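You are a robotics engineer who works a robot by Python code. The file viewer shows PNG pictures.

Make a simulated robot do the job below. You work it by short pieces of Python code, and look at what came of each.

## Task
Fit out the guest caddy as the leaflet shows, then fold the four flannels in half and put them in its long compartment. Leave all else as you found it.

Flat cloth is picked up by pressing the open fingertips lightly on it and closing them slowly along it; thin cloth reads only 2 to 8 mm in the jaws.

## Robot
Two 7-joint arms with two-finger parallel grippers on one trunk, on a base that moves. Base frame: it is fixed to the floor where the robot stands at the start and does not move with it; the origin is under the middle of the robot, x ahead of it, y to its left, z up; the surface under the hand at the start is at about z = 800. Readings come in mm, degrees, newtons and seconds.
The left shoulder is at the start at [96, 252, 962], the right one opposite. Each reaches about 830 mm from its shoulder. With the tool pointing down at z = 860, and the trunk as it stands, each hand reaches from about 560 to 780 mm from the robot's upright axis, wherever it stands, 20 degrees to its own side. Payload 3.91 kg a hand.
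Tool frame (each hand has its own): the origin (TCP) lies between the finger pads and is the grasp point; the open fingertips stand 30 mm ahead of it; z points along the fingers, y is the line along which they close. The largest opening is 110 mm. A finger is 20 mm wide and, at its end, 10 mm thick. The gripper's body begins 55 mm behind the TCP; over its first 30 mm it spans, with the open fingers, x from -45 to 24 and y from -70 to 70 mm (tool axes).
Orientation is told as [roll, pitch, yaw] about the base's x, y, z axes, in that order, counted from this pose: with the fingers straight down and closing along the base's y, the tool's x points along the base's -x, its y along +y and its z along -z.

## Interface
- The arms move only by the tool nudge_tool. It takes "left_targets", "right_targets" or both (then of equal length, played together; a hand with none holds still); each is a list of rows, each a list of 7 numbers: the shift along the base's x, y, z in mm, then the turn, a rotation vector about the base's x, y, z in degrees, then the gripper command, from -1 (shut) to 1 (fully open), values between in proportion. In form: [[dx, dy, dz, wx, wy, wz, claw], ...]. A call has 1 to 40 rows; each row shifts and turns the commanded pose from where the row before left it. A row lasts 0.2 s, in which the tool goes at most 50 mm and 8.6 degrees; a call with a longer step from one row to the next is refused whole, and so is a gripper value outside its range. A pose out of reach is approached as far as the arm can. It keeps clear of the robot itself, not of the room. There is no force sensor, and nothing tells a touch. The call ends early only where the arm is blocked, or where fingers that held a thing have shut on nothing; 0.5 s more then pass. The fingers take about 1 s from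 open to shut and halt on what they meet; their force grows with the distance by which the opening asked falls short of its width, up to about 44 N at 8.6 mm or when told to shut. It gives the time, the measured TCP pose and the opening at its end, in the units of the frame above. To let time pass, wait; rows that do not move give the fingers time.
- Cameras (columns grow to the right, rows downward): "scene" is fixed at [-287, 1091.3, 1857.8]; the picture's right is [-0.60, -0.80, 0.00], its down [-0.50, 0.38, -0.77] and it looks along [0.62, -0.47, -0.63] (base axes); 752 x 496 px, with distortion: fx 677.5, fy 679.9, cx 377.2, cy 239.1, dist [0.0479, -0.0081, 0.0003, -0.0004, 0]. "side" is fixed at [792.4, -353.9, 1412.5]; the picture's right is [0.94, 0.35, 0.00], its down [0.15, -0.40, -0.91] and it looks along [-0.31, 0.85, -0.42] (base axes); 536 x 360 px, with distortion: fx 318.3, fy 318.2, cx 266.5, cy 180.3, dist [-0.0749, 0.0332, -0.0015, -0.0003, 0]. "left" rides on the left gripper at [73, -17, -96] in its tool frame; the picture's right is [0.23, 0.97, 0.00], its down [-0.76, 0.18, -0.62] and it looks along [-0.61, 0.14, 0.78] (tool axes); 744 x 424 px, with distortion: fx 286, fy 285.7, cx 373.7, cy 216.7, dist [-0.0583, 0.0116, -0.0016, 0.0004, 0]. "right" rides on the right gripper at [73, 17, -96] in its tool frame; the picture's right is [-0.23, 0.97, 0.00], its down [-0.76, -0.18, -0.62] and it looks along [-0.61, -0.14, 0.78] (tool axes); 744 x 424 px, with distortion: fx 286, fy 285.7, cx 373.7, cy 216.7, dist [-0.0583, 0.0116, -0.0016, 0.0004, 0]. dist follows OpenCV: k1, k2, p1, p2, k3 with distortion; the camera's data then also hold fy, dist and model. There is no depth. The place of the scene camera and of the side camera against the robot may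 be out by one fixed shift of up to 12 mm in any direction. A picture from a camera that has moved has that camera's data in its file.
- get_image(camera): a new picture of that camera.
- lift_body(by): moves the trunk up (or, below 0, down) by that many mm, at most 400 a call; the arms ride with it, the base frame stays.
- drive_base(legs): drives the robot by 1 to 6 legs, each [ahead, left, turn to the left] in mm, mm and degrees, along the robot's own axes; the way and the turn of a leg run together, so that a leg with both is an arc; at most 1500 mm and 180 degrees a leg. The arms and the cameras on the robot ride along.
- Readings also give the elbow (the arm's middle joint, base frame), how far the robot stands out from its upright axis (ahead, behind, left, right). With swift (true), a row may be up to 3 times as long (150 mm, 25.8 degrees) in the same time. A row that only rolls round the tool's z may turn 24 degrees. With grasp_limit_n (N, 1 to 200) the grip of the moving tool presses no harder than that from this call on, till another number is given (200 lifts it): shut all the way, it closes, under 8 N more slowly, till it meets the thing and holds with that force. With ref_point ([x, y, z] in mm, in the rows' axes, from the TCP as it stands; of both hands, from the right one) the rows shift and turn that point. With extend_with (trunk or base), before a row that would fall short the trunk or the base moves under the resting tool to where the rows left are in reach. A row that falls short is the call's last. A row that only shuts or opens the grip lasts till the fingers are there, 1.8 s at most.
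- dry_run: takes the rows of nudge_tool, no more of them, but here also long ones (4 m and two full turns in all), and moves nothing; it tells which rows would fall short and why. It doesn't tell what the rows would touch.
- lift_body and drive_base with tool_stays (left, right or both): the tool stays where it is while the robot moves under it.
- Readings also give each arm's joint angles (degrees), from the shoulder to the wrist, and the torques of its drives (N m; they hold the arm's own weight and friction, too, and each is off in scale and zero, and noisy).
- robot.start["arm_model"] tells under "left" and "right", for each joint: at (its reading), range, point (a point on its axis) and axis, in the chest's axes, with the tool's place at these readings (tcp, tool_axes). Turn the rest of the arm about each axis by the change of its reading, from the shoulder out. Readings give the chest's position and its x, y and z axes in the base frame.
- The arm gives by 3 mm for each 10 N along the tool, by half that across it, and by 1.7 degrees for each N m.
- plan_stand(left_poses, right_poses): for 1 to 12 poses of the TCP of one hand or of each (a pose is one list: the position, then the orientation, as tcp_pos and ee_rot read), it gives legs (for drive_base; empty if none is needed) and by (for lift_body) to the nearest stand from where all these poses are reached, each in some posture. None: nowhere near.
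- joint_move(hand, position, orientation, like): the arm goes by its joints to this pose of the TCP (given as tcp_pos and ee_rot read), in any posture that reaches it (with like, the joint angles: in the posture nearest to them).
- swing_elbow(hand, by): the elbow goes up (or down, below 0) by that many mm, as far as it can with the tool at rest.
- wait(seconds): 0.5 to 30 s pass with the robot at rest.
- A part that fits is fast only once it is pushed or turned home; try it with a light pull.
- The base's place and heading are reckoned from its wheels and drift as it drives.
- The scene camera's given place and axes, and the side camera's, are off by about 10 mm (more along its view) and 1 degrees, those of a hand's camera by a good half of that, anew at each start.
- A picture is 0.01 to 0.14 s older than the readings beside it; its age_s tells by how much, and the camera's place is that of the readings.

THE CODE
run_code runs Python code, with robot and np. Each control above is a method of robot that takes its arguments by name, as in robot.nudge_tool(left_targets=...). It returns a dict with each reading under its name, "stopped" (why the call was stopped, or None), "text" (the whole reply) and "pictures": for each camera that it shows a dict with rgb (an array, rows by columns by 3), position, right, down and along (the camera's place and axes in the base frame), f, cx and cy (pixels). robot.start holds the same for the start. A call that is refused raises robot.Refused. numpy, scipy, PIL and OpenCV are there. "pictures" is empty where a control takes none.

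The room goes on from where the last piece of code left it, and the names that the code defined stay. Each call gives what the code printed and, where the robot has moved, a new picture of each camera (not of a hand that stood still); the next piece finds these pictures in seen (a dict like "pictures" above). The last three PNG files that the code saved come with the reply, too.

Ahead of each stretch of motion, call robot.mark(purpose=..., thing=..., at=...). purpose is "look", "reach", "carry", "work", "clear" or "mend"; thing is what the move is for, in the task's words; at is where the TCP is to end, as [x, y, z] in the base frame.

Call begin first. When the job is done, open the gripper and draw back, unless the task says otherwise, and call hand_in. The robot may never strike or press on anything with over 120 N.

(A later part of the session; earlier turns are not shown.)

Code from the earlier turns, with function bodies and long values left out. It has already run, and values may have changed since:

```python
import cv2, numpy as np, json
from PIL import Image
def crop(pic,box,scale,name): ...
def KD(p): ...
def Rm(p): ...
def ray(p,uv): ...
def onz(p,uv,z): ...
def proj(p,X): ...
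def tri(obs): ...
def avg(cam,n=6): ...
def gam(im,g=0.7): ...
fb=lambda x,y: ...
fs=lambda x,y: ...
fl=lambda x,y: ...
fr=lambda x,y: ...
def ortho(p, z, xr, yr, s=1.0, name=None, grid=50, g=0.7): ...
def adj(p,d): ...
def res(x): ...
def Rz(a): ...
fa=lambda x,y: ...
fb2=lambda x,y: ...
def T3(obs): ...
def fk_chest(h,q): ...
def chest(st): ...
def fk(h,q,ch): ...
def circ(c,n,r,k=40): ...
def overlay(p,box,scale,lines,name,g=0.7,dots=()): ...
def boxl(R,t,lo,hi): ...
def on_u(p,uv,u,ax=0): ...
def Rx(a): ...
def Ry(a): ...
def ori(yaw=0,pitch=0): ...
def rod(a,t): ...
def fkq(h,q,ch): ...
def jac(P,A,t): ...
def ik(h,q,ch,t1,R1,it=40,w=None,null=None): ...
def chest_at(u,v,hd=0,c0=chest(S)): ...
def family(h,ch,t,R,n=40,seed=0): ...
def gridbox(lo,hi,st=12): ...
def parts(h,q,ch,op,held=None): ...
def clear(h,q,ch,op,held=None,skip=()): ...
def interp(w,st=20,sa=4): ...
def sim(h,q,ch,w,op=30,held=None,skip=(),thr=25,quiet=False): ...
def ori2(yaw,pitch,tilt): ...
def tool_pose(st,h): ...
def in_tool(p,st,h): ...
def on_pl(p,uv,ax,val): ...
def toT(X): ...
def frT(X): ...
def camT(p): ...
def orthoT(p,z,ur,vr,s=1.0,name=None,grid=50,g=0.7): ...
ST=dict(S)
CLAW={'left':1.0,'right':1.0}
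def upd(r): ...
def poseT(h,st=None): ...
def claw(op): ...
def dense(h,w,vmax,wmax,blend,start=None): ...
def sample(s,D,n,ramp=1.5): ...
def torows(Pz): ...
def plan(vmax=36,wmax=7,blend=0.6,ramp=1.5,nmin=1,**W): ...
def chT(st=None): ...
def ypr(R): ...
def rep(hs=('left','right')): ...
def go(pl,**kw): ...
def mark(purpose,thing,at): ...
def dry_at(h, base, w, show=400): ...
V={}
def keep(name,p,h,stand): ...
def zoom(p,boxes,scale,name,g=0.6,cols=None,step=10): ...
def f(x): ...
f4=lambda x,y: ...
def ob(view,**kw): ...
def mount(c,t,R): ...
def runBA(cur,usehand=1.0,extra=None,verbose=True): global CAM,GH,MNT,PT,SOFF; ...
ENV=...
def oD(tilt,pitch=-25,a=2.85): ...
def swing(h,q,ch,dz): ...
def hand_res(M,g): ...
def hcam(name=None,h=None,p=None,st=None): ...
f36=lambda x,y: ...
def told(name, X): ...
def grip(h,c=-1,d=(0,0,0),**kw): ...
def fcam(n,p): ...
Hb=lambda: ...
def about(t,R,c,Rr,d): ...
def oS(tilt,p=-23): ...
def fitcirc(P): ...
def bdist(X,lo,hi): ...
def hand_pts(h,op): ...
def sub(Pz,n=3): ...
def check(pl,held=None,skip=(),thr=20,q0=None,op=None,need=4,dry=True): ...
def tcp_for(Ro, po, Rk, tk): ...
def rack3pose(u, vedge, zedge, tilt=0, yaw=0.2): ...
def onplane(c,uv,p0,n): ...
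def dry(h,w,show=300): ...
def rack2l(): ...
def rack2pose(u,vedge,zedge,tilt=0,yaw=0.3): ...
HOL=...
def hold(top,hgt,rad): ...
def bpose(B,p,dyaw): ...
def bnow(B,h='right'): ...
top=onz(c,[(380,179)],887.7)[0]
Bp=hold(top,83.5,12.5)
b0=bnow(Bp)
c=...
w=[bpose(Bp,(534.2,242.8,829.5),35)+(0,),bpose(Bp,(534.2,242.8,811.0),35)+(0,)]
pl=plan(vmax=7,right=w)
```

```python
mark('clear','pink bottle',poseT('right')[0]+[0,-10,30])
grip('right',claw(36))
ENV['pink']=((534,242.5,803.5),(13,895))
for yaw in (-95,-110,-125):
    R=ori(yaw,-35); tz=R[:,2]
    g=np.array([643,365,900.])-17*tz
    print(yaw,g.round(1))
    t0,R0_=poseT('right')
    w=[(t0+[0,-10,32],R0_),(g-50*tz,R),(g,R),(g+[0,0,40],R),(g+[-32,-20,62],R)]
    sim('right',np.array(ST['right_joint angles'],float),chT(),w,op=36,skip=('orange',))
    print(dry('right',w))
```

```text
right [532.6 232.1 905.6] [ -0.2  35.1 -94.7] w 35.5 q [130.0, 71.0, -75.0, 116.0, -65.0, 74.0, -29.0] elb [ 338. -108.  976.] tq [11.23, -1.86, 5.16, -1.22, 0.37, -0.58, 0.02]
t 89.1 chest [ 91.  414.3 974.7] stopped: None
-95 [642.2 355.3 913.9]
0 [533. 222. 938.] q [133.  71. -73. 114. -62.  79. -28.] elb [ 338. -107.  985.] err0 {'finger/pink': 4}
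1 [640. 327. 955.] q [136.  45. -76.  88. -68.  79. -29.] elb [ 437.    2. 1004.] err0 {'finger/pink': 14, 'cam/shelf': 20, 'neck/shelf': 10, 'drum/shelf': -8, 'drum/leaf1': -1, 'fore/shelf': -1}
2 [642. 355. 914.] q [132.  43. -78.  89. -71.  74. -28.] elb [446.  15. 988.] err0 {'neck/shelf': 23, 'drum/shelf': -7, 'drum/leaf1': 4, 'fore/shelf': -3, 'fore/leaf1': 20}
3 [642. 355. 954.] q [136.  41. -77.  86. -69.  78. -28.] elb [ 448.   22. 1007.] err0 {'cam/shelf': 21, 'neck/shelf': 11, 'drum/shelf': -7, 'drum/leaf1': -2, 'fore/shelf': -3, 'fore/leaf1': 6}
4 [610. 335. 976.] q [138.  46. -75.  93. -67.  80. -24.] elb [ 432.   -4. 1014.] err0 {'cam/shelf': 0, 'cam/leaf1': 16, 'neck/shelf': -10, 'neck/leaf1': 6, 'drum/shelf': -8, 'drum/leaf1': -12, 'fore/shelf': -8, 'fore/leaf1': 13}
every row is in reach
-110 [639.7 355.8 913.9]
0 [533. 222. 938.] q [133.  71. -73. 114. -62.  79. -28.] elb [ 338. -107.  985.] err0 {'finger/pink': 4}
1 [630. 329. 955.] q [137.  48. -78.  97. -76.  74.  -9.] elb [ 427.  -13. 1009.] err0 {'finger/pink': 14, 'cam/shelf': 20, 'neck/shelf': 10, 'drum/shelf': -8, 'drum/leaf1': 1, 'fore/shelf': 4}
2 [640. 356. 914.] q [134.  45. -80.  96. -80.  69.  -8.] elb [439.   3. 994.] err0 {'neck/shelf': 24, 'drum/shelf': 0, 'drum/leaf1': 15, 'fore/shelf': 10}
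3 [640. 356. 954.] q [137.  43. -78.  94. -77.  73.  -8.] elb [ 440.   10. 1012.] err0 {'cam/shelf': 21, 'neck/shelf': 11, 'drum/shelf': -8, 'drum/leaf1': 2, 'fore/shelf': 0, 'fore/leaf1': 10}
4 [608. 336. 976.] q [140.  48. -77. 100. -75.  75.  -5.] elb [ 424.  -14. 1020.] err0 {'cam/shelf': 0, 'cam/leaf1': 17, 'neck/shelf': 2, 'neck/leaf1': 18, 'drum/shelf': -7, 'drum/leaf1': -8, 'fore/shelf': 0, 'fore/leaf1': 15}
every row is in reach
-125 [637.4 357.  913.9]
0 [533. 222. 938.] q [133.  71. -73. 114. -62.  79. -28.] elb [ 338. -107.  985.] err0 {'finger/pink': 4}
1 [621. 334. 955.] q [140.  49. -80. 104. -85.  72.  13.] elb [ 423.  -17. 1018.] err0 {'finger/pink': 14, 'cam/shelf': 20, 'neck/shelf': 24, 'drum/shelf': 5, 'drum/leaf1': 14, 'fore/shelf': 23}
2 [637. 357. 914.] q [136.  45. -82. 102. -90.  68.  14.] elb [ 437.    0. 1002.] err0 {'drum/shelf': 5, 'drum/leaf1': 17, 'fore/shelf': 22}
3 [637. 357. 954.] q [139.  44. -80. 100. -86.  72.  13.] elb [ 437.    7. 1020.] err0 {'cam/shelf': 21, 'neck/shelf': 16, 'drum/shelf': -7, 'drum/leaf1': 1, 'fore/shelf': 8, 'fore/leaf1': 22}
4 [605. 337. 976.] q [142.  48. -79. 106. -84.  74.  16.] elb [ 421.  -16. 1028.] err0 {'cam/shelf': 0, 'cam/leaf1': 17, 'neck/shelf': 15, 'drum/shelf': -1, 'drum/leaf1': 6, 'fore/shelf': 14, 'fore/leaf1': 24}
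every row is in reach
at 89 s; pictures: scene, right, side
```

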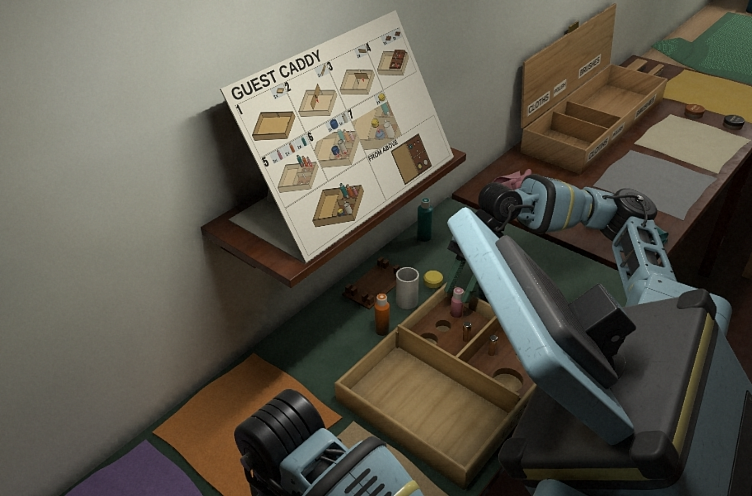

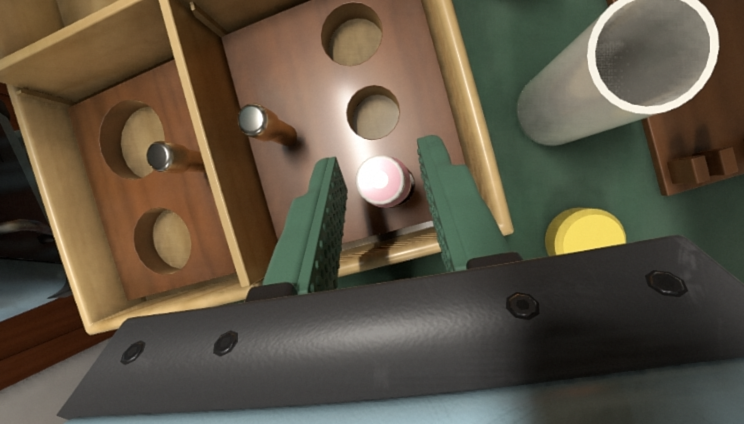

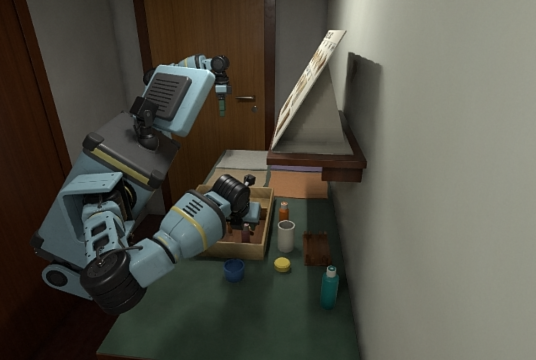

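```python
t0,R0_=poseT('right')
for yaw,pit,yaw2 in ((-140,-45,-115),(-150,-45,-120),(-150,-40,-120),(-135,-50,-115)):
    R=ori(yaw,pit); tz=R[:,2]; R2=ori(yaw2,pit)
    g=np.array([643,365,900.])-17*tz
    g2=np.array([534,291,907.])-17*R2[:,2]
    print(yaw,pit,g.round(1))
    w=[(t0+[0,-10,36],R0_),(g-50*tz,R),(g,R),(g+[-4,-3,40],R),(g+[-30,-20,62],R),(g2+[0,0,52],R2),(g2,R2)]
    sim('right',np.array(ST['right_joint angles'],float),chT(),w,op=36,skip=('orange',))
    print(dry('right',w))
```

```text
-140 -45 [633.8 357.3 912. ]
0 [533. 222. 942.] q [134.  71. -73. 114. -61.  79. -28.] elb [ 339. -107.  986.] err0 {'finger/pink': 4}
1 [607. 335. 947.] q [ 138.   53.  -81.  118. -104.   67.   40.] elb [ 411.  -37. 1008.] err0 {'finger/pink': 16}
2 [634. 357. 912.] q [ 134.   49.  -83.  113. -109.   63.   41.] elb [428. -15. 994.] err0 {}
3 [630. 354. 952.] q [ 138.   48.  -81.  112. -104.   66.   39.] elb [ 426.  -14. 1012.] err0 {'cam/shelf': 23}
4 [604. 337. 974.] q [ 141.   52.  -79.  117. -101.   69.   40.] elb [ 412.  -31. 1020.] err0 {'cam/shelf': 1, 'cam/leaf1': 17}
5 [529. 280. 971.] q [137.  69. -73. 125. -75.  64.   5.] elb [ 346. -101.  995.] err0 {'cam/shelf': 4, 'cam/leaf1': 20}
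6 [529. 280. 919.] q [132.  71. -76. 128. -81.  58.   4.] elb [ 337. -109.  979.] err0 {'finger/pink': 20}
every row is in reach
-150 -45 [632.6 359.  912. ]
0 [533. 222. 942.] q [134.  71. -73. 114. -61.  79. -28.] elb [ 339. -107.  986.] err0 {'finger/pink': 4}
1 [602. 341. 947.] q [ 140.   49.  -82.  120. -110.   74.   55.] elb [ 421.  -20. 1016.] err0 {'finger/pink': 16}
2 [633. 359. 912.] q [ 136.   46.  -84.  115. -116.   69.   54.] elb [ 436.   -2. 1000.] err0 {}
3 [629. 356. 952.] q [ 140.   46.  -82.  114. -110.   72.   52.] elb [ 4.330e+02 -1.000e+00  1.018e+03] err0 {'cam/shelf': 23}
4 [603. 339. 974.] q [ 142.   49.  -80.  118. -107.   75.   53.] elb [ 420.  -18. 1028.] err0 {'cam/shelf': 1, 'cam/leaf1': 17}
5 [528. 281. 971.] q [138.  69. -73. 127. -80.  65.  13.] elb [ 345. -101.  998.] err0 {'cam/shelf': 5, 'cam/leaf1': 21}
6 [528. 281. 919.] q [133.  71. -77. 131. -86.  58.  13.] elb [ 337. -109.  981.] err0 {'finger/pink': 19}
every row is in reach
-150 -40 [633.5 359.5 913. ]
0 [533. 222. 942.] q [134.  71. -73. 114. -61.  79. -28.] elb [ 339. -107.  986.] err0 {'finger/pink': 4}
1 [606. 343. 951.] q [ 142.   47.  -82.  116. -104.   76.   52.] elb [ 427.   -9. 1027.] err0 {'finger/pink': 17, 'cam/shelf': 24}
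2 [634. 360. 913.] q [ 138.   44.  -85.  112. -110.   72.   52.] elb [ 440.    7. 1009.] err0 {}
3 [630. 357. 953.] q [ 141.   44.  -83.  110. -105.   75.   50.] elb [ 437.    8. 1028.] err0 {'cam/shelf': 23}
4 [604. 340. 975.] q [ 144.   47.  -81.  115. -101.   78.   51.] elb [ 424.   -9. 1037.] err0 {'cam/shelf': 1, 'cam/leaf1': 17}
5 [529. 282. 972.] q [140.  66. -74. 124. -78.  70.  13.] elb [ 358.  -90. 1006.] err0 {'cam/shelf': 1, 'cam/leaf1': 17}
6 [529. 282. 920.] q [135.  68. -77. 128. -84.  64.  13.] elb [350. -98. 987.] err0 {'finger/pink': 19}
every row is in reach
-135 -50 [633.8 355.8 910.9]
0 [533. 222. 942.] q [134.  71. -73. 114. -61.  79. -28.] elb [ 339. -107.  986.] err0 {'finger/pink': 4}
1 [607. 329. 943.] q [ 135.   57.  -79.  120. -104.   59.   34.] elb [397. -55. 994.] err0 {'finger/pink': 16}
2 [634. 356. 911.] q [ 132.   52.  -82.  115. -110.   56.   35.] elb [419. -30. 982.] err0 {}
3 [630. 353. 951.] q [ 136.   51.  -80.  114. -104.   59.   34.] elb [418. -29. 999.] err0 {'cam/shelf': 24}
4 [604. 336. 973.] q [ 138.   55.  -78.  118. -101.   62.   34.] elb [ 403.  -46. 1008.] err0 {'cam/shelf': 4, 'cam/leaf1': 21}
5 [528. 279. 970.] q [135.  72. -72. 127. -76.  58.   4.] elb [ 333. -110.  988.] err0 {'cam/shelf': 8, 'cam/leaf1': 24}
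6 [528. 279. 918.] q [130.  74. -76. 130. -82.  52.   3.] elb [ 323. -117.  973.] err0 {'finger/pink': 19}
every row is in reach
at 89 s; pictures: scene, side
```

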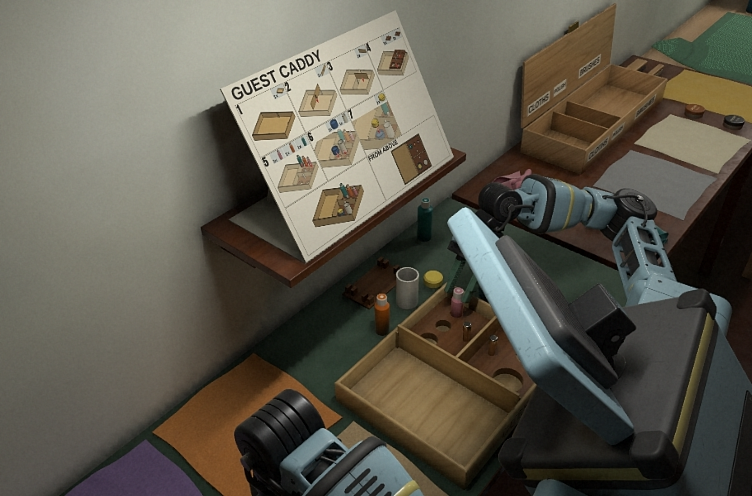

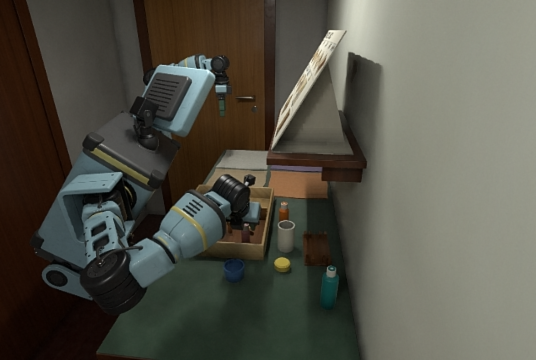

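```python
for yaw,pit,yaw2 in ((-150,-55,-120),(-150,-60,-120),(-140,-55,-115),(-140,-60,-115)):
    R=ori(yaw,pit); tz=R[:,2]; R2=ori(yaw2,pit)
    g=np.array([643,365,897.])-17*tz
    g2=np.array([534,291,904.])-17*R2[:,2]
    print(yaw,pit,g.round(1))
    w=[(t0+[0,-10,36],R0_),(g-50*tz,R),(g,R),(g+[-12,-8,45],R),(g+[-26,-17,66],R),(g2+[0,0,58],R2),(g2,R2)]
    sim('right',np.array(ST['right_joint angles'],float),chT(),w,op=36,skip=('orange',),thr=30)
    print(dry('right',w))
```

```text
-150 -55 [630.9 358.  906.8]
0 [533. 222. 942.] q [134.  71. -73. 114. -61.  79. -28.] elb [ 339. -107.  986.] err0 {'finger/pink': 4}
1 [595. 338. 935.] q [ 134.   54.  -80.  128. -125.   69.   61.] elb [411. -40. 990.] err0 {'finger/pink': 15}
2 [631. 358. 907.] q [ 130.   49.  -83.  121. -130.   65.   61.] elb [428. -18. 976.] err0 {}
3 [619. 350. 952.] q [ 135.   50.  -80.  122. -123.   68.   59.] elb [422. -23. 998.] err0 {'cam/shelf': 25}
4 [605. 341. 973.] q [ 138.   52.  -78.  124. -119.   70.   58.] elb [ 415.  -31. 1008.] err0 {'cam/shelf': 12, 'cam/leaf1': 28}
5 [527. 279. 972.] q [134.  74. -73. 131. -82.  52.  11.] elb [ 320. -119.  985.] err0 {'cam/shelf': 15}
6 [527. 279. 914.] q [128.  77. -77. 134. -90.  45.  11.] elb [ 309. -125.  969.] err0 {'finger/pink': 14}
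every row is in reach
-150 -60 [630.2 357.6 905.5]
0 [533. 222. 942.] q [134.  71. -73. 114. -61.  79. -28.] elb [ 339. -107.  986.] err0 {'finger/pink': 4}
1 [593. 336. 930.] q [ 130.   56.  -79.  132. -133.   67.   65.] elb [405. -47. 976.] err0 {'finger/pink': 14}
2 [630. 358. 906.] q [ 127.   50.  -82.  124. -138.   63.   64.] elb [424. -24. 963.] err0 {}
3 [618. 350. 950.] q [ 132.   52.  -79.  125. -130.   66.   61.] elb [419. -30. 985.] err0 {}
4 [604. 341. 972.] q [ 135.   53.  -77.  127. -126.   68.   61.] elb [412. -38. 996.] err0 {'cam/shelf': 21}
5 [527. 278. 970.] q [132.  77. -73. 133. -84.  45.  11.] elb [ 307. -126.  979.] err0 {'cam/shelf': 26}
6 [527. 278. 912.] q [126.  79. -78. 136. -93.  38.  11.] elb [ 297. -132.  965.] err0 {'finger/pink': 12, 'body/pink': 28}
every row is in reach
-140 -55 [632.3 356.  906.8]
0 [533. 222. 942.] q [134.  71. -73. 114. -61.  79. -28.] elb [ 339. -107.  986.] err0 {'finger/pink': 4}
1 [601. 330. 935.] q [ 132.   58.  -79.  126. -116.   58.   46.] elb [394. -60. 984.] err0 {'finger/pink': 15}
2 [632. 356. 907.] q [ 129.   53.  -82.  119. -122.   55.   47.] elb [417. -34. 972.] err0 {}
3 [620. 348. 952.] q [ 134.   54.  -79.  120. -115.   59.   45.] elb [411. -39. 992.] err0 {'cam/shelf': 24}
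4 [606. 339. 973.] q [ 136.   55.  -78.  122. -111.   61.   44.] elb [ 403.  -47. 1001.] err0 {'cam/shelf': 9, 'cam/leaf1': 25}
5 [528. 278. 972.] q [133.  74. -72. 128. -76.  52.   2.] elb [ 320. -118.  983.] err0 {'cam/shelf': 12, 'cam/leaf1': 28}
6 [528. 278. 914.] q [127.  77. -77. 131. -82.  45.   1.] elb [ 310. -125.  968.] err0 {'finger/pink': 15}
every row is in reach
-140 -60 [631.7 355.5 905.5]
0 [533. 222. 942.] q [134.  71. -73. 114. -61.  79. -28.] elb [ 339. -107.  986.] err0 {'finger/pink': 4}
1 [599. 328. 930.] q [ 129.   61.  -79.  129. -124.   54.   50.] elb [385. -69. 972.] err0 {'finger/pink': 14}
2 [632. 356. 906.] q [ 126.   54.  -81.  121. -129.   52.   50.] elb [411. -41. 960.] err0 {'body/tumbler': 26}
3 [620. 348. 950.] q [ 131.   55.  -78.  123. -121.   55.   48.] elb [406. -47. 981.] err0 {}
4 [606. 339. 972.] q [ 134.   57.  -77.  125. -118.   58.   48.] elb [398. -55. 991.] err0 {'cam/shelf': 16}
5 [528. 278. 970.] q [131.  77. -73. 130. -76.  45.   0.] elb [ 308. -126.  978.] err0 {'cam/shelf': 19}
6 [528. 278. 912.] q [125.  79. -77. 133. -82.  38.  -2.] elb [ 298. -131.  964.] err0 {'finger/pink': 13, 'body/pink': 27}
every row is in reach
at 89 s; pictures: scene, side
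```

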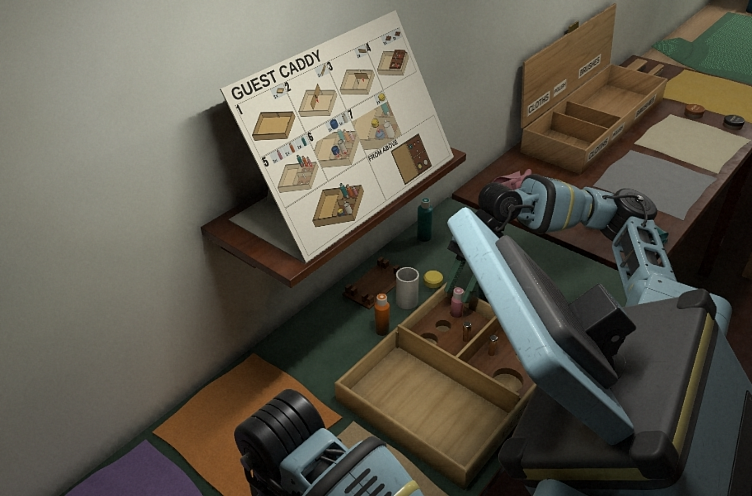

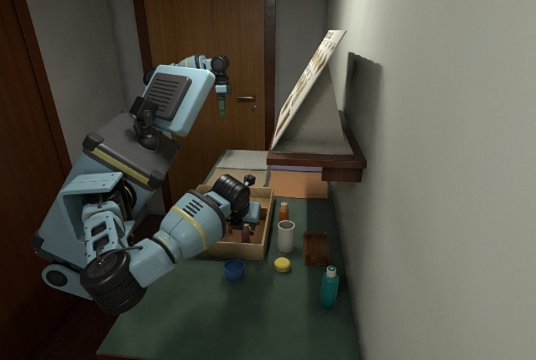

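```python
RO=ori(-150,-60); tz=RO[:,2]
g=np.array([643,365,900.])-17*tz
t0,R0_=poseT('right')
w=[(t0+[0,-2,38],R0_,36),(g-48*tz,RO,38)]
pl=plan(vmax=34,right=w)
if check(pl,op=38,need=3,thr=25):
    mark('reach','orange bottle',g); r=go(pl)
    keep('R36',avg('right'),'right',1)
    c=hcam('R36')
    L=[circ((643,365,903),(0,0,1),10.5),circ((643,365,883),(0,0,1),15),circ((643,365,803.5),(0,0,1),15),circ((534.2,242.8,894.5),(0,0,1),10),circ((653,262.3,888),(0,0,1),24.7)]
    overlay(c,(250,0,560,260),4,L,'a.png')
```

```text
right 12 rows; q [ 130.   55.  -79.  131. -133.   67.   64.] err0 elbz [976, 986, 984, 982, 975, 975] {'finger/orange': (23, 12.0), 'finger/pink': (5, 0.0)}
dry: every row is in reach | clear
right miss [0.7 0.8 0.6] 0.35
right [594.9 337.6 933.1] [-1.000e-01  6.020e+01 -1.504e+02] w 38.5 q [130.0, 55.0, -78.0, 131.0, -133.0, 68.0, 64.0] elb [408. -44. 974.] tq [13.53, -1.1, 5.16, -1.33, -0.76, -0.35, -0.04]
t 92.0 chest [ 91.3 414.  973.7] stopped: None
at 92 s; pictures: scene, right, side, a.png
```

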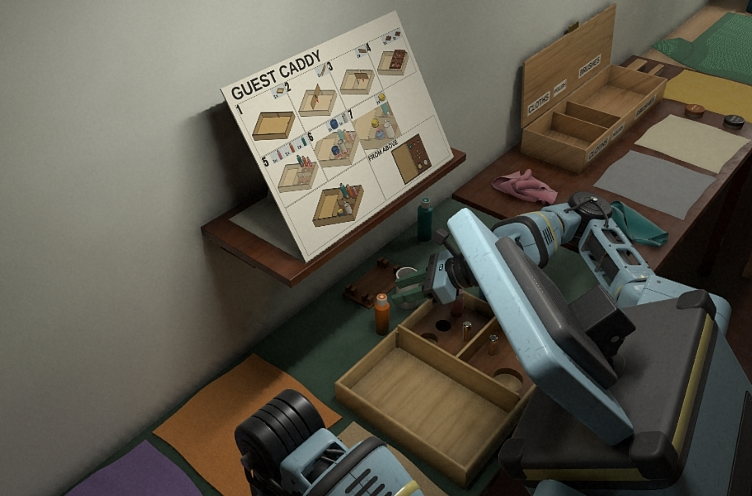

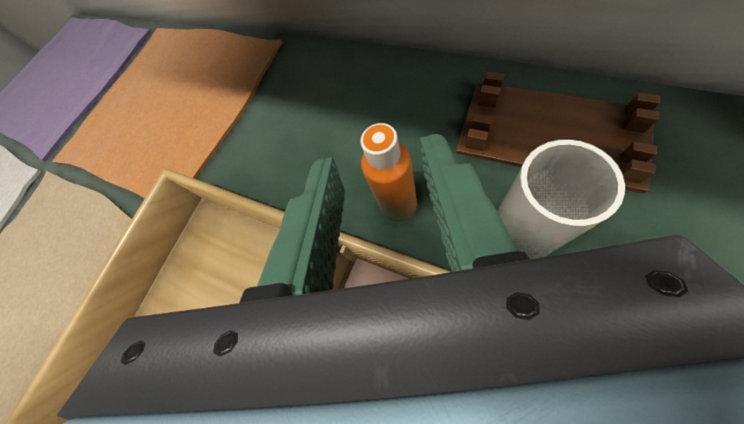

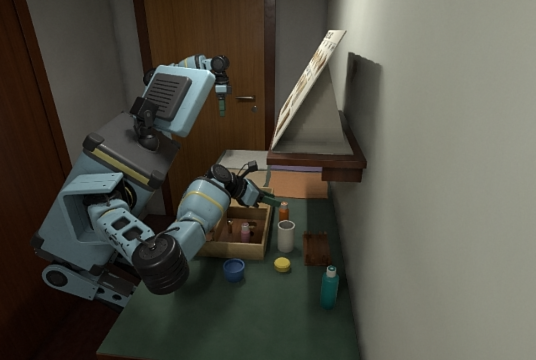

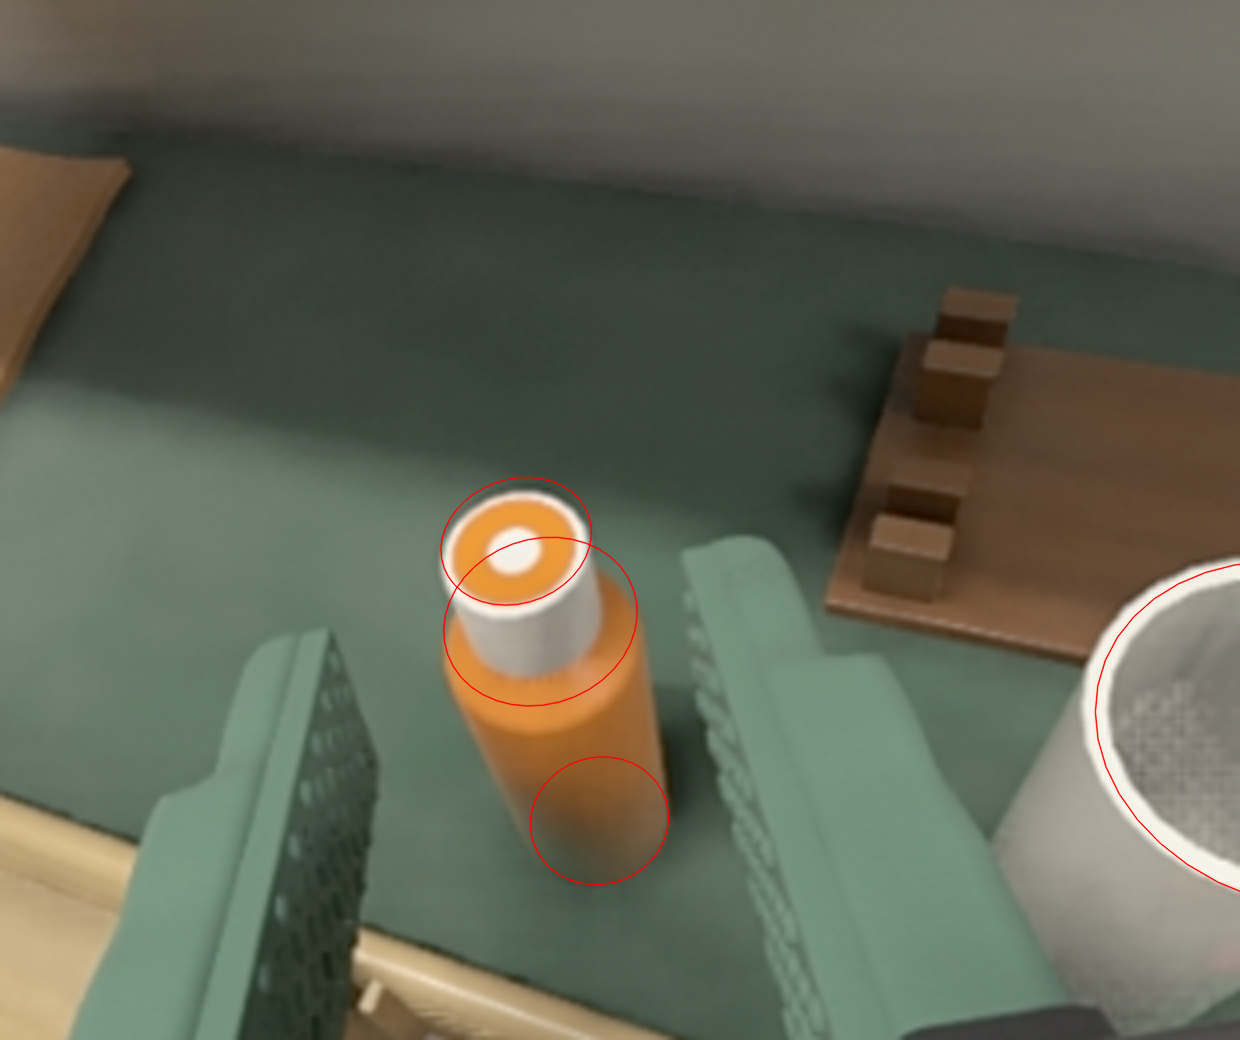

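```python
c=hcam('R36'); uv=(378.3,137.4)
for z in (897,900,903): print(onz(c,[uv],z).round(1))
print([k for k in PT if 'or' in k.lower()], {k:np.round(PT[k],1) for k in PT if 'or' in k.lower()})
vs=[]
for k in V:
    try:
        cc=hcam(k)
    except Exception as e: continue
    p=proj(cc,(642,364.5,901))[0]
    if 20<p[0]<724 and 20<p[1]<300: vs.append((k,p.round(0)))
print(vs)
tiles=[]
for k,p in vs[-12:]:
    cc=hcam(k); x,y=int(p[0]),int(p[1])
    overlay(cc,(x-20,y-20,x+20,y+20),7,[circ((642.5,364.5,901),(0,0,1),10.3)],'t.png'); im=np.array(Image.open('t.png')); cv2.putText(im,k,(4,16),0,0.6,(255,255,0),1); tiles.append(im)
while len(tiles)%6: tiles.append(tiles[0]*0)
Image.fromarray(np.concatenate([np.concatenate(tiles[i:i+6],1) for i in range(0,len(tiles),6)],0)).save('a.png')
```

```text
[[644.9 367.  897. ]]
[[643.  365.6 900. ]]
[[641.2 364.3 903. ]]
['orange', 'shortR', 'shortL'] {'orange': array([527.2, 512.3, 902.6]), 'shortR': array([652.8, 348.7, 868.9]), 'shortL': array([604.3, 512.3, 868.7])}
[('L0', array([413., 218.])), ('R1', array([239., 230.])), ('R2', array([603., 187.])), ('R3', array([ 23., 160.])), ('R13', array([46., 56.])), ('R14', array([47., 56.])), ('R36', array([379., 138.]))]
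at 92 s; pictures: t.png, a.png
```

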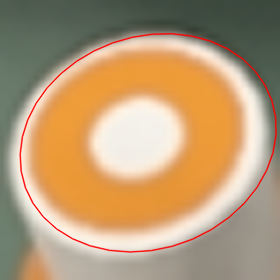

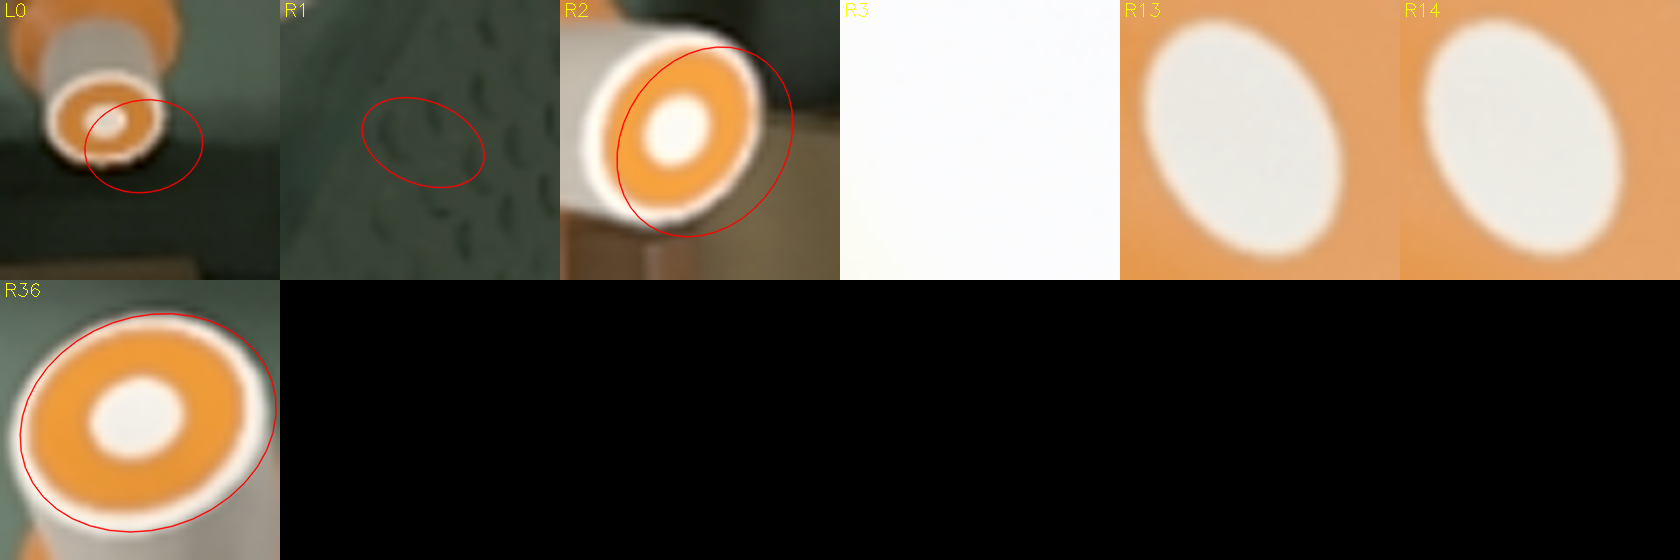

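```python
top=np.array([642.7,365.4,901.]); g=top-[0,0,3]-17*RO[:,2]
pl=plan(vmax=18,right=[(g,RO,38)])
if check(pl,op=38,need=3,thr=25):
    mark('reach','orange bottle',g); r=go(pl); grip('right',grasp_limit_n=22)
    keep('R37',avg('right'),'right',1); c=hcam('R37')
    L=[circ(top,(0,0,1),10.3),circ(top-[0,0,99],(0,0,1),15)]
    overlay(c,(300,100,480,280),5,L,'a.png')
```

```text
right 5 rows; q [ 126.   50.  -81.  124. -137.   64.   63.] err0 elbz [973, 965, 960] {'finger/orange': (3, 3.3)}
dry: every row is in reach | clear
right miss [-0.4 -0.5  0.1] 0.34
right [629.5 357.5 906.6] [  -0.3   60.1 -150. ] w 38.5 q [126.0, 51.0, -81.0, 124.0, -138.0, 63.0, 63.0] elb [423. -25. 962.] tq [13.93, 0.05, 5.42, -0.66, -0.76, -0.5, -0.02]
t 93.4 chest [ 91.  414.1 975.3] stopped: None
right [629.7 357.4 906.6] [  -0.3   60.1 -150. ] w 19.8 q [126.0, 51.0, -81.0, 124.0, -138.0, 63.0, 63.0] elb [423. -25. 962.] tq [14.25, -0.38, 5.39, -0.14, -0.81, -0.44, 0.04]
t 94.6 chest [ 91.  414.2 975.3] stopped: None
at 95 s; pictures: scene, right, side, a.png
```

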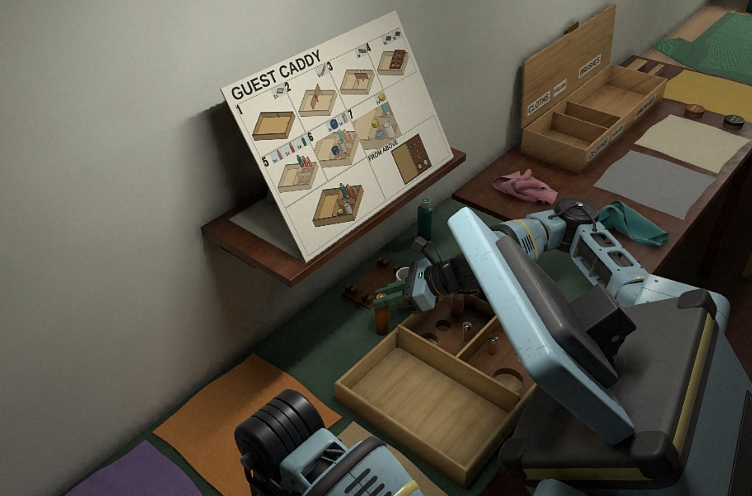

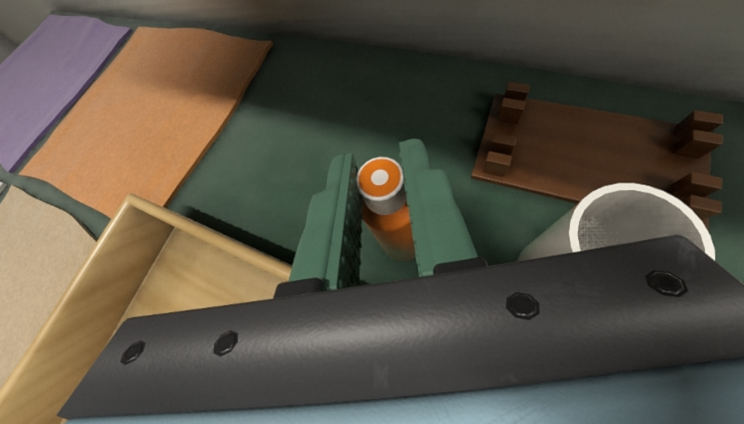

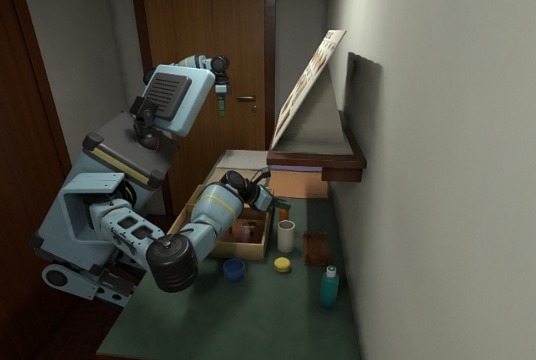

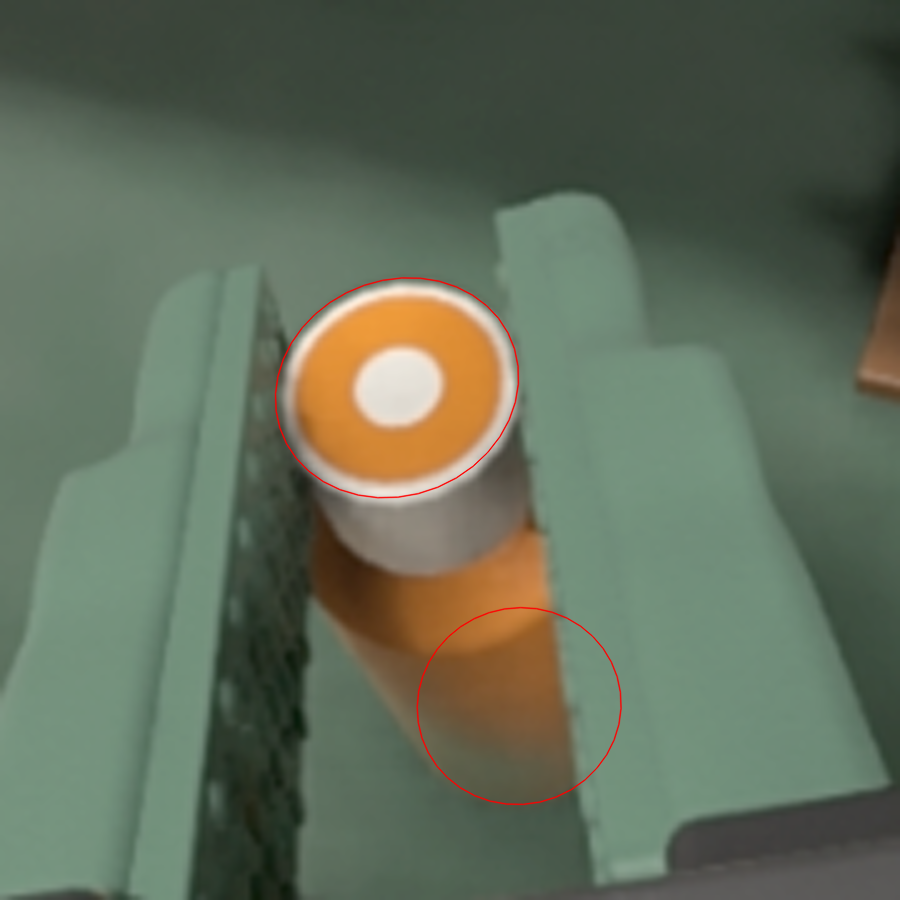

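```python
Bo=hold(top,99,15); b0=bnow(Bo); print(b0)
del ENV['orange']
w=[bpose(Bo,b0+[-3,-3,30],0)+(0,),bpose(Bo,b0+[-20,-14,67],3)+(0,),bpose(Bo,(562,310,869),22)+(0,),bpose(Bo,(537,293,850),30)+(0,),bpose(Bo,(533.5,291,834),30)+(0,)]
pl=plan(vmax=24,right=w,blend=0.4)
if check(pl,held=Bo['pts'],op=20,skip=(('held','table'),),need=4,thr=25):
    mark('carry','orange bottle',w[-1][0]); r=go(pl); print(bnow(Bo))
    keep('R38',avg('right'),'right',1); c=hcam('R38'); b=bnow(Bo)
    L=[(circ(b+[0,0,99],(0,0,1),10.3),(0,255,0)),(circ(b,(0,0,1),15),(0,255,0))]+[circ((HOL[k][0][0]+2,HOL[k][0][1]+.4,827.5),(0,0,1),HOL[k][1]) for k in HOL]
    overlay(c,(280,110,480,290),6,L,'a.png')
```

```text
[642.7 365.4 802. ]
right 10 rows; q [128.  79. -75. 134. -88.  41.  10.] err0 elbz [961, 985, 987, 972, 971] {'cam/shelf': (18, 4.0), 'held/cadF': (10, 6.7), 'held/rack3': (6, 10.0), 'held/pink': (20, 10.0)}
dry: every row is in reach | clear
right miss [-0.7  0.1 -0.6] 0.3
right [525.6 277.7 938. ] [   0.    59.9 -119.9] w 19.8 q [127.0, 79.0, -74.0, 135.0, -88.0, 41.0, 10.0] elb [ 299. -130.  971.] tq [9.42, -0.6, 4.88, -1.41, -0.18, -0.95, 0.05]
t 97.0 chest [ 91.  414.2 975.5] stopped: None
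[532.91896591 290.65050142 833.34663634]
at 97 s; pictures: scene, right, side, a.png
```

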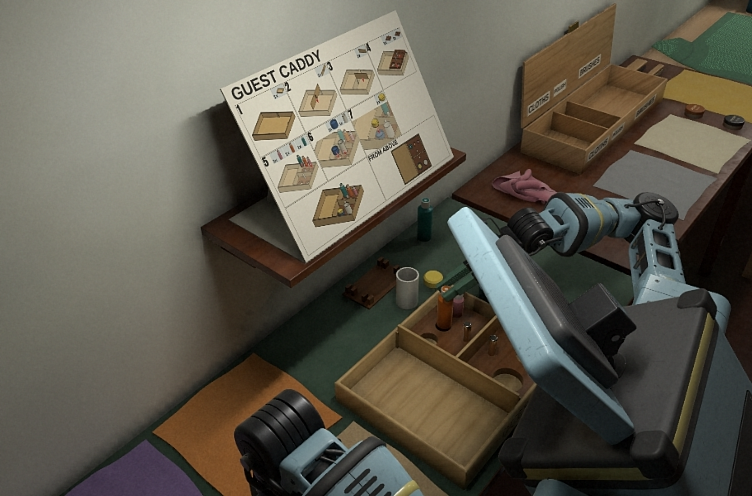

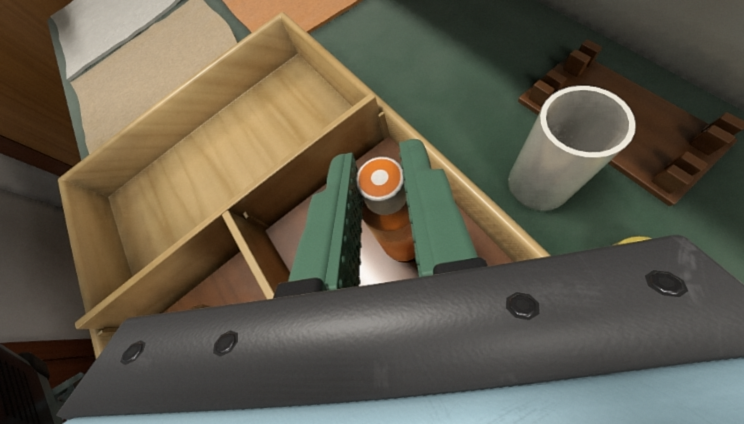

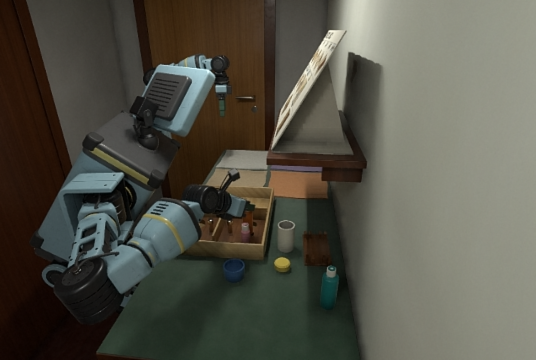

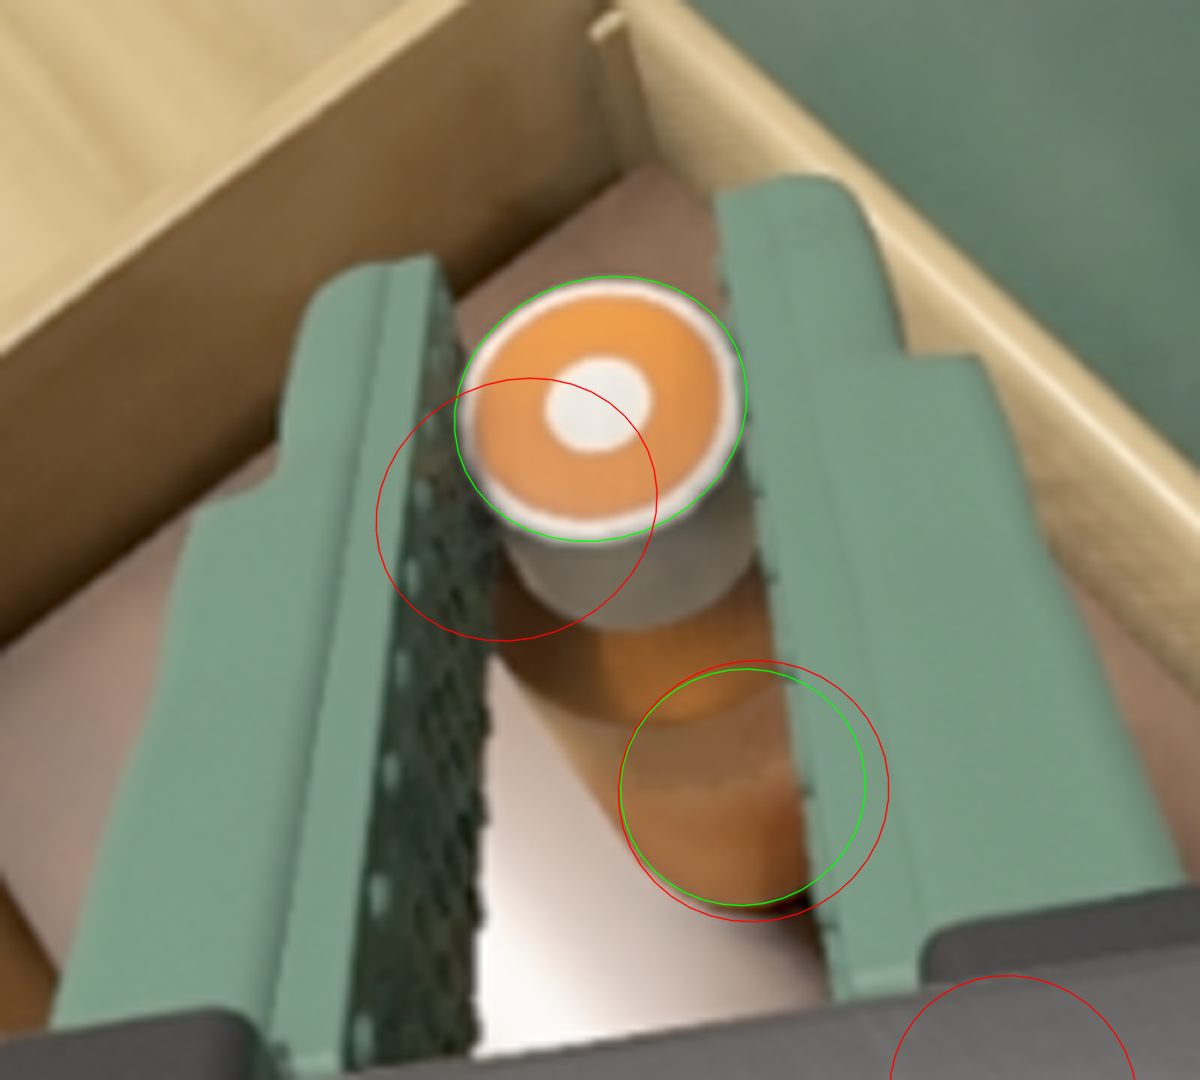

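```python
a=ortho(hcam('R35'),856,(420,610),(180,420),3.2,None,20); b_=ortho(hcam('R38'),856,(420,610),(180,420),3.2,None,20)
Image.fromarray(np.concatenate([a,b_],1)).save('a.png')
c=hcam('R38')
overlay(c,(370,225,425,275),20,[circ((534.2,291.1,827.5),(0,0,1),17)],'b.png',g=1.0)
c=hcam('R38'); 
a=ortho(c,856,(280,610),(330,600),3.2,'c.png',20)
```

```text
at 97 s; pictures: a.png, b.png, c.png
```

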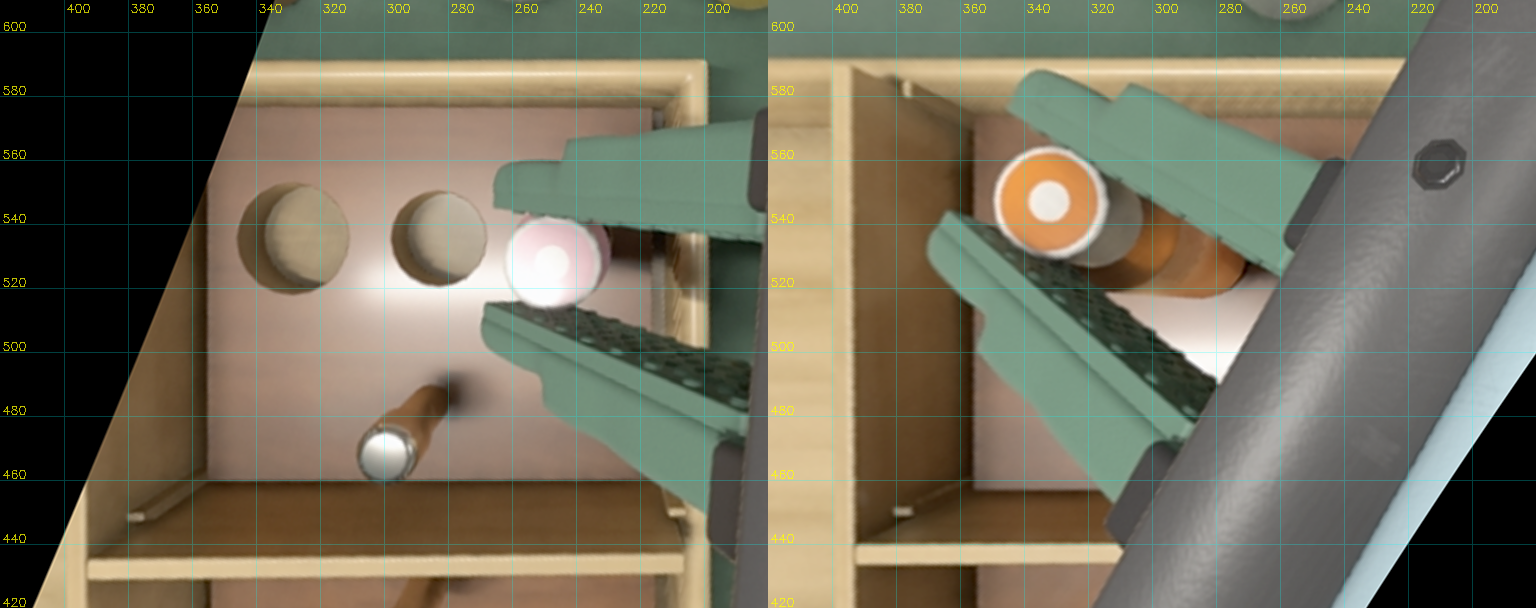

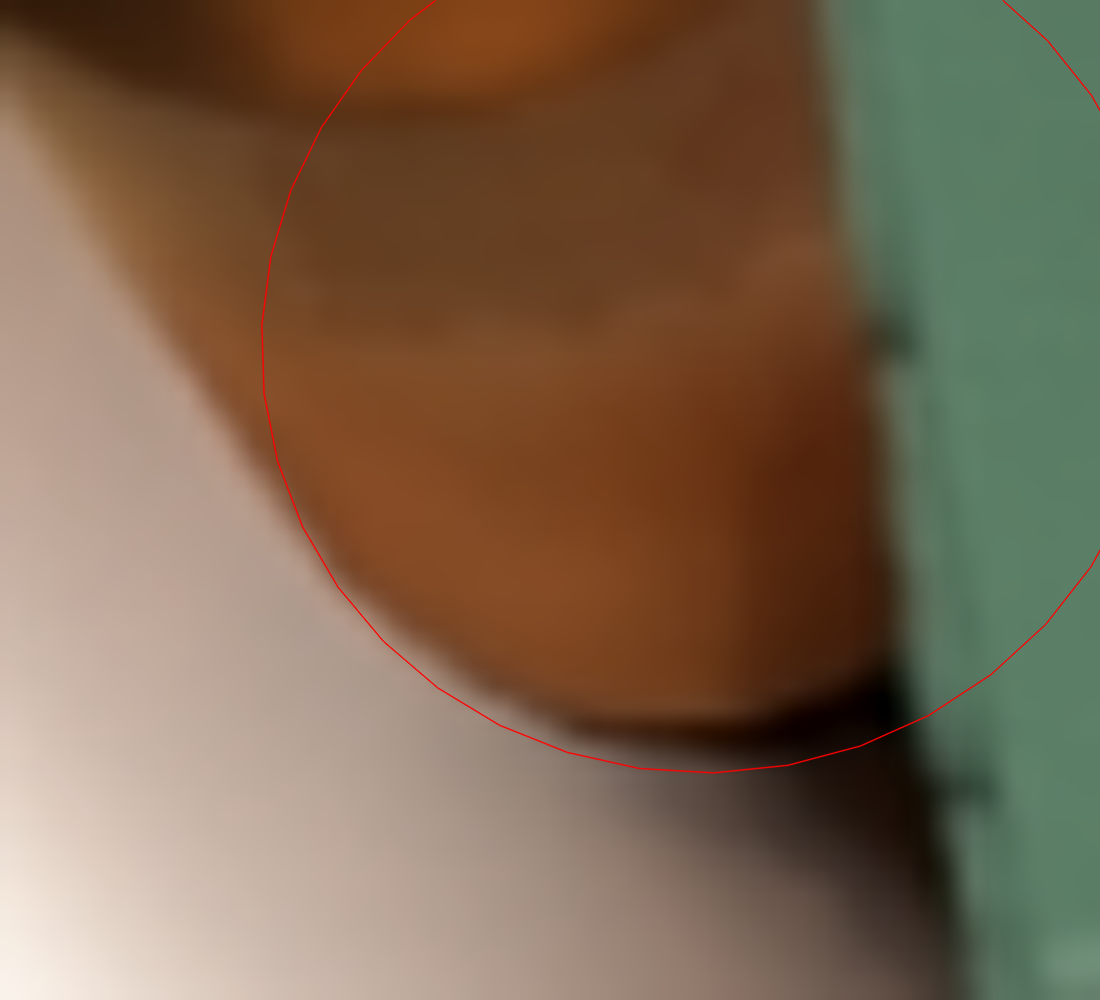

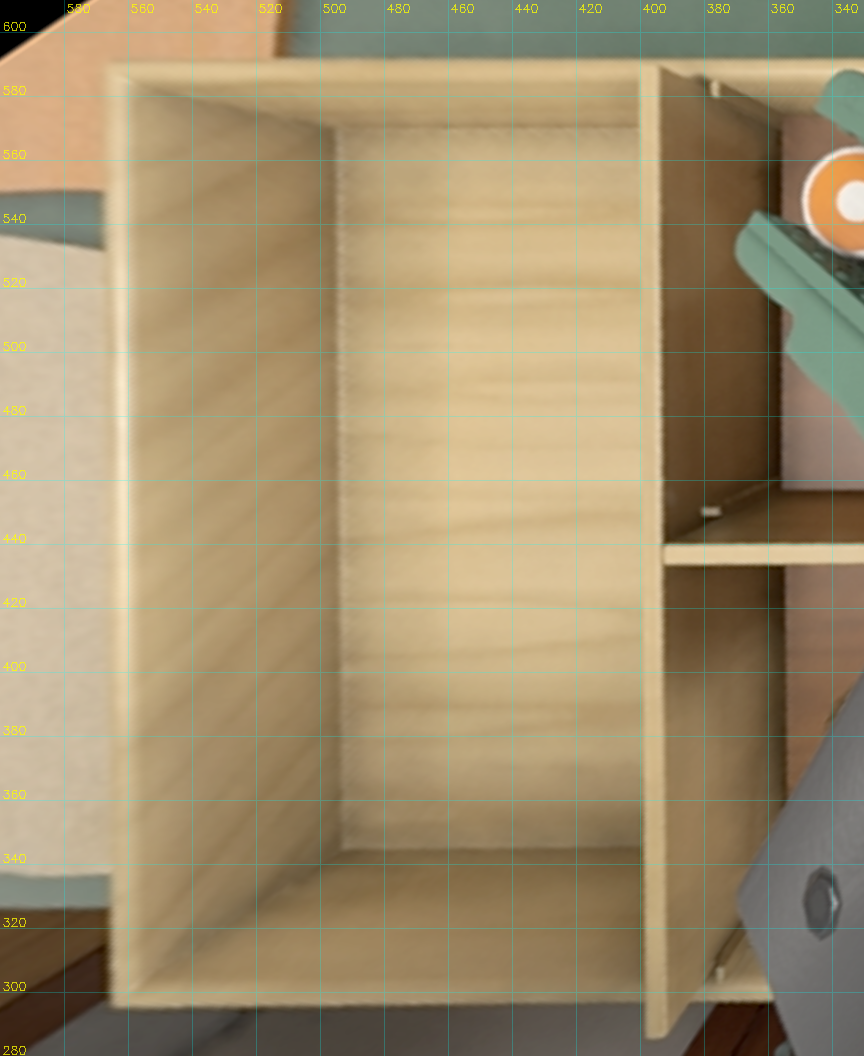

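```python
w=[bpose(Bo,(535.2,292.0,830.5),30)+(0,),bpose(Bo,(535.2,292.0,810.5),30)+(0,)]
pl=plan(vmax=7,right=w,blend=0.3)
if check(pl,held=Bo['pts'],op=20,skip=('rack3',),need=1):
    mark('carry','orange bottle',w[-1][0]); r=go(pl); print(bnow(Bo))
```

```text
right 5 rows; q [125.  79. -77. 135. -92.  38.  10.] err0 elbz [970, 967, 965] {'finger/pink': (15, 5.0), 'held/table': (7, 5.0)}
dry: every row is in reach | clear
right miss [ 1.  -0.2  0.8] 0.36
right [528.9 278.4 915.9] [   0.    59.9 -120. ] w 19.8 q [124.0, 79.0, -76.0, 135.0, -92.0, 39.0, 10.0] elb [ 299. -131.  965.] tq [9.09, 0.8, 4.97, -0.86, -0.18, -1.06, -0.01]
t 98.3 chest [ 91.  414.2 975.5] stopped: None
[536.31808608 291.31538968 811.24663634]
at 98 s; pictures: scene, right, side
```

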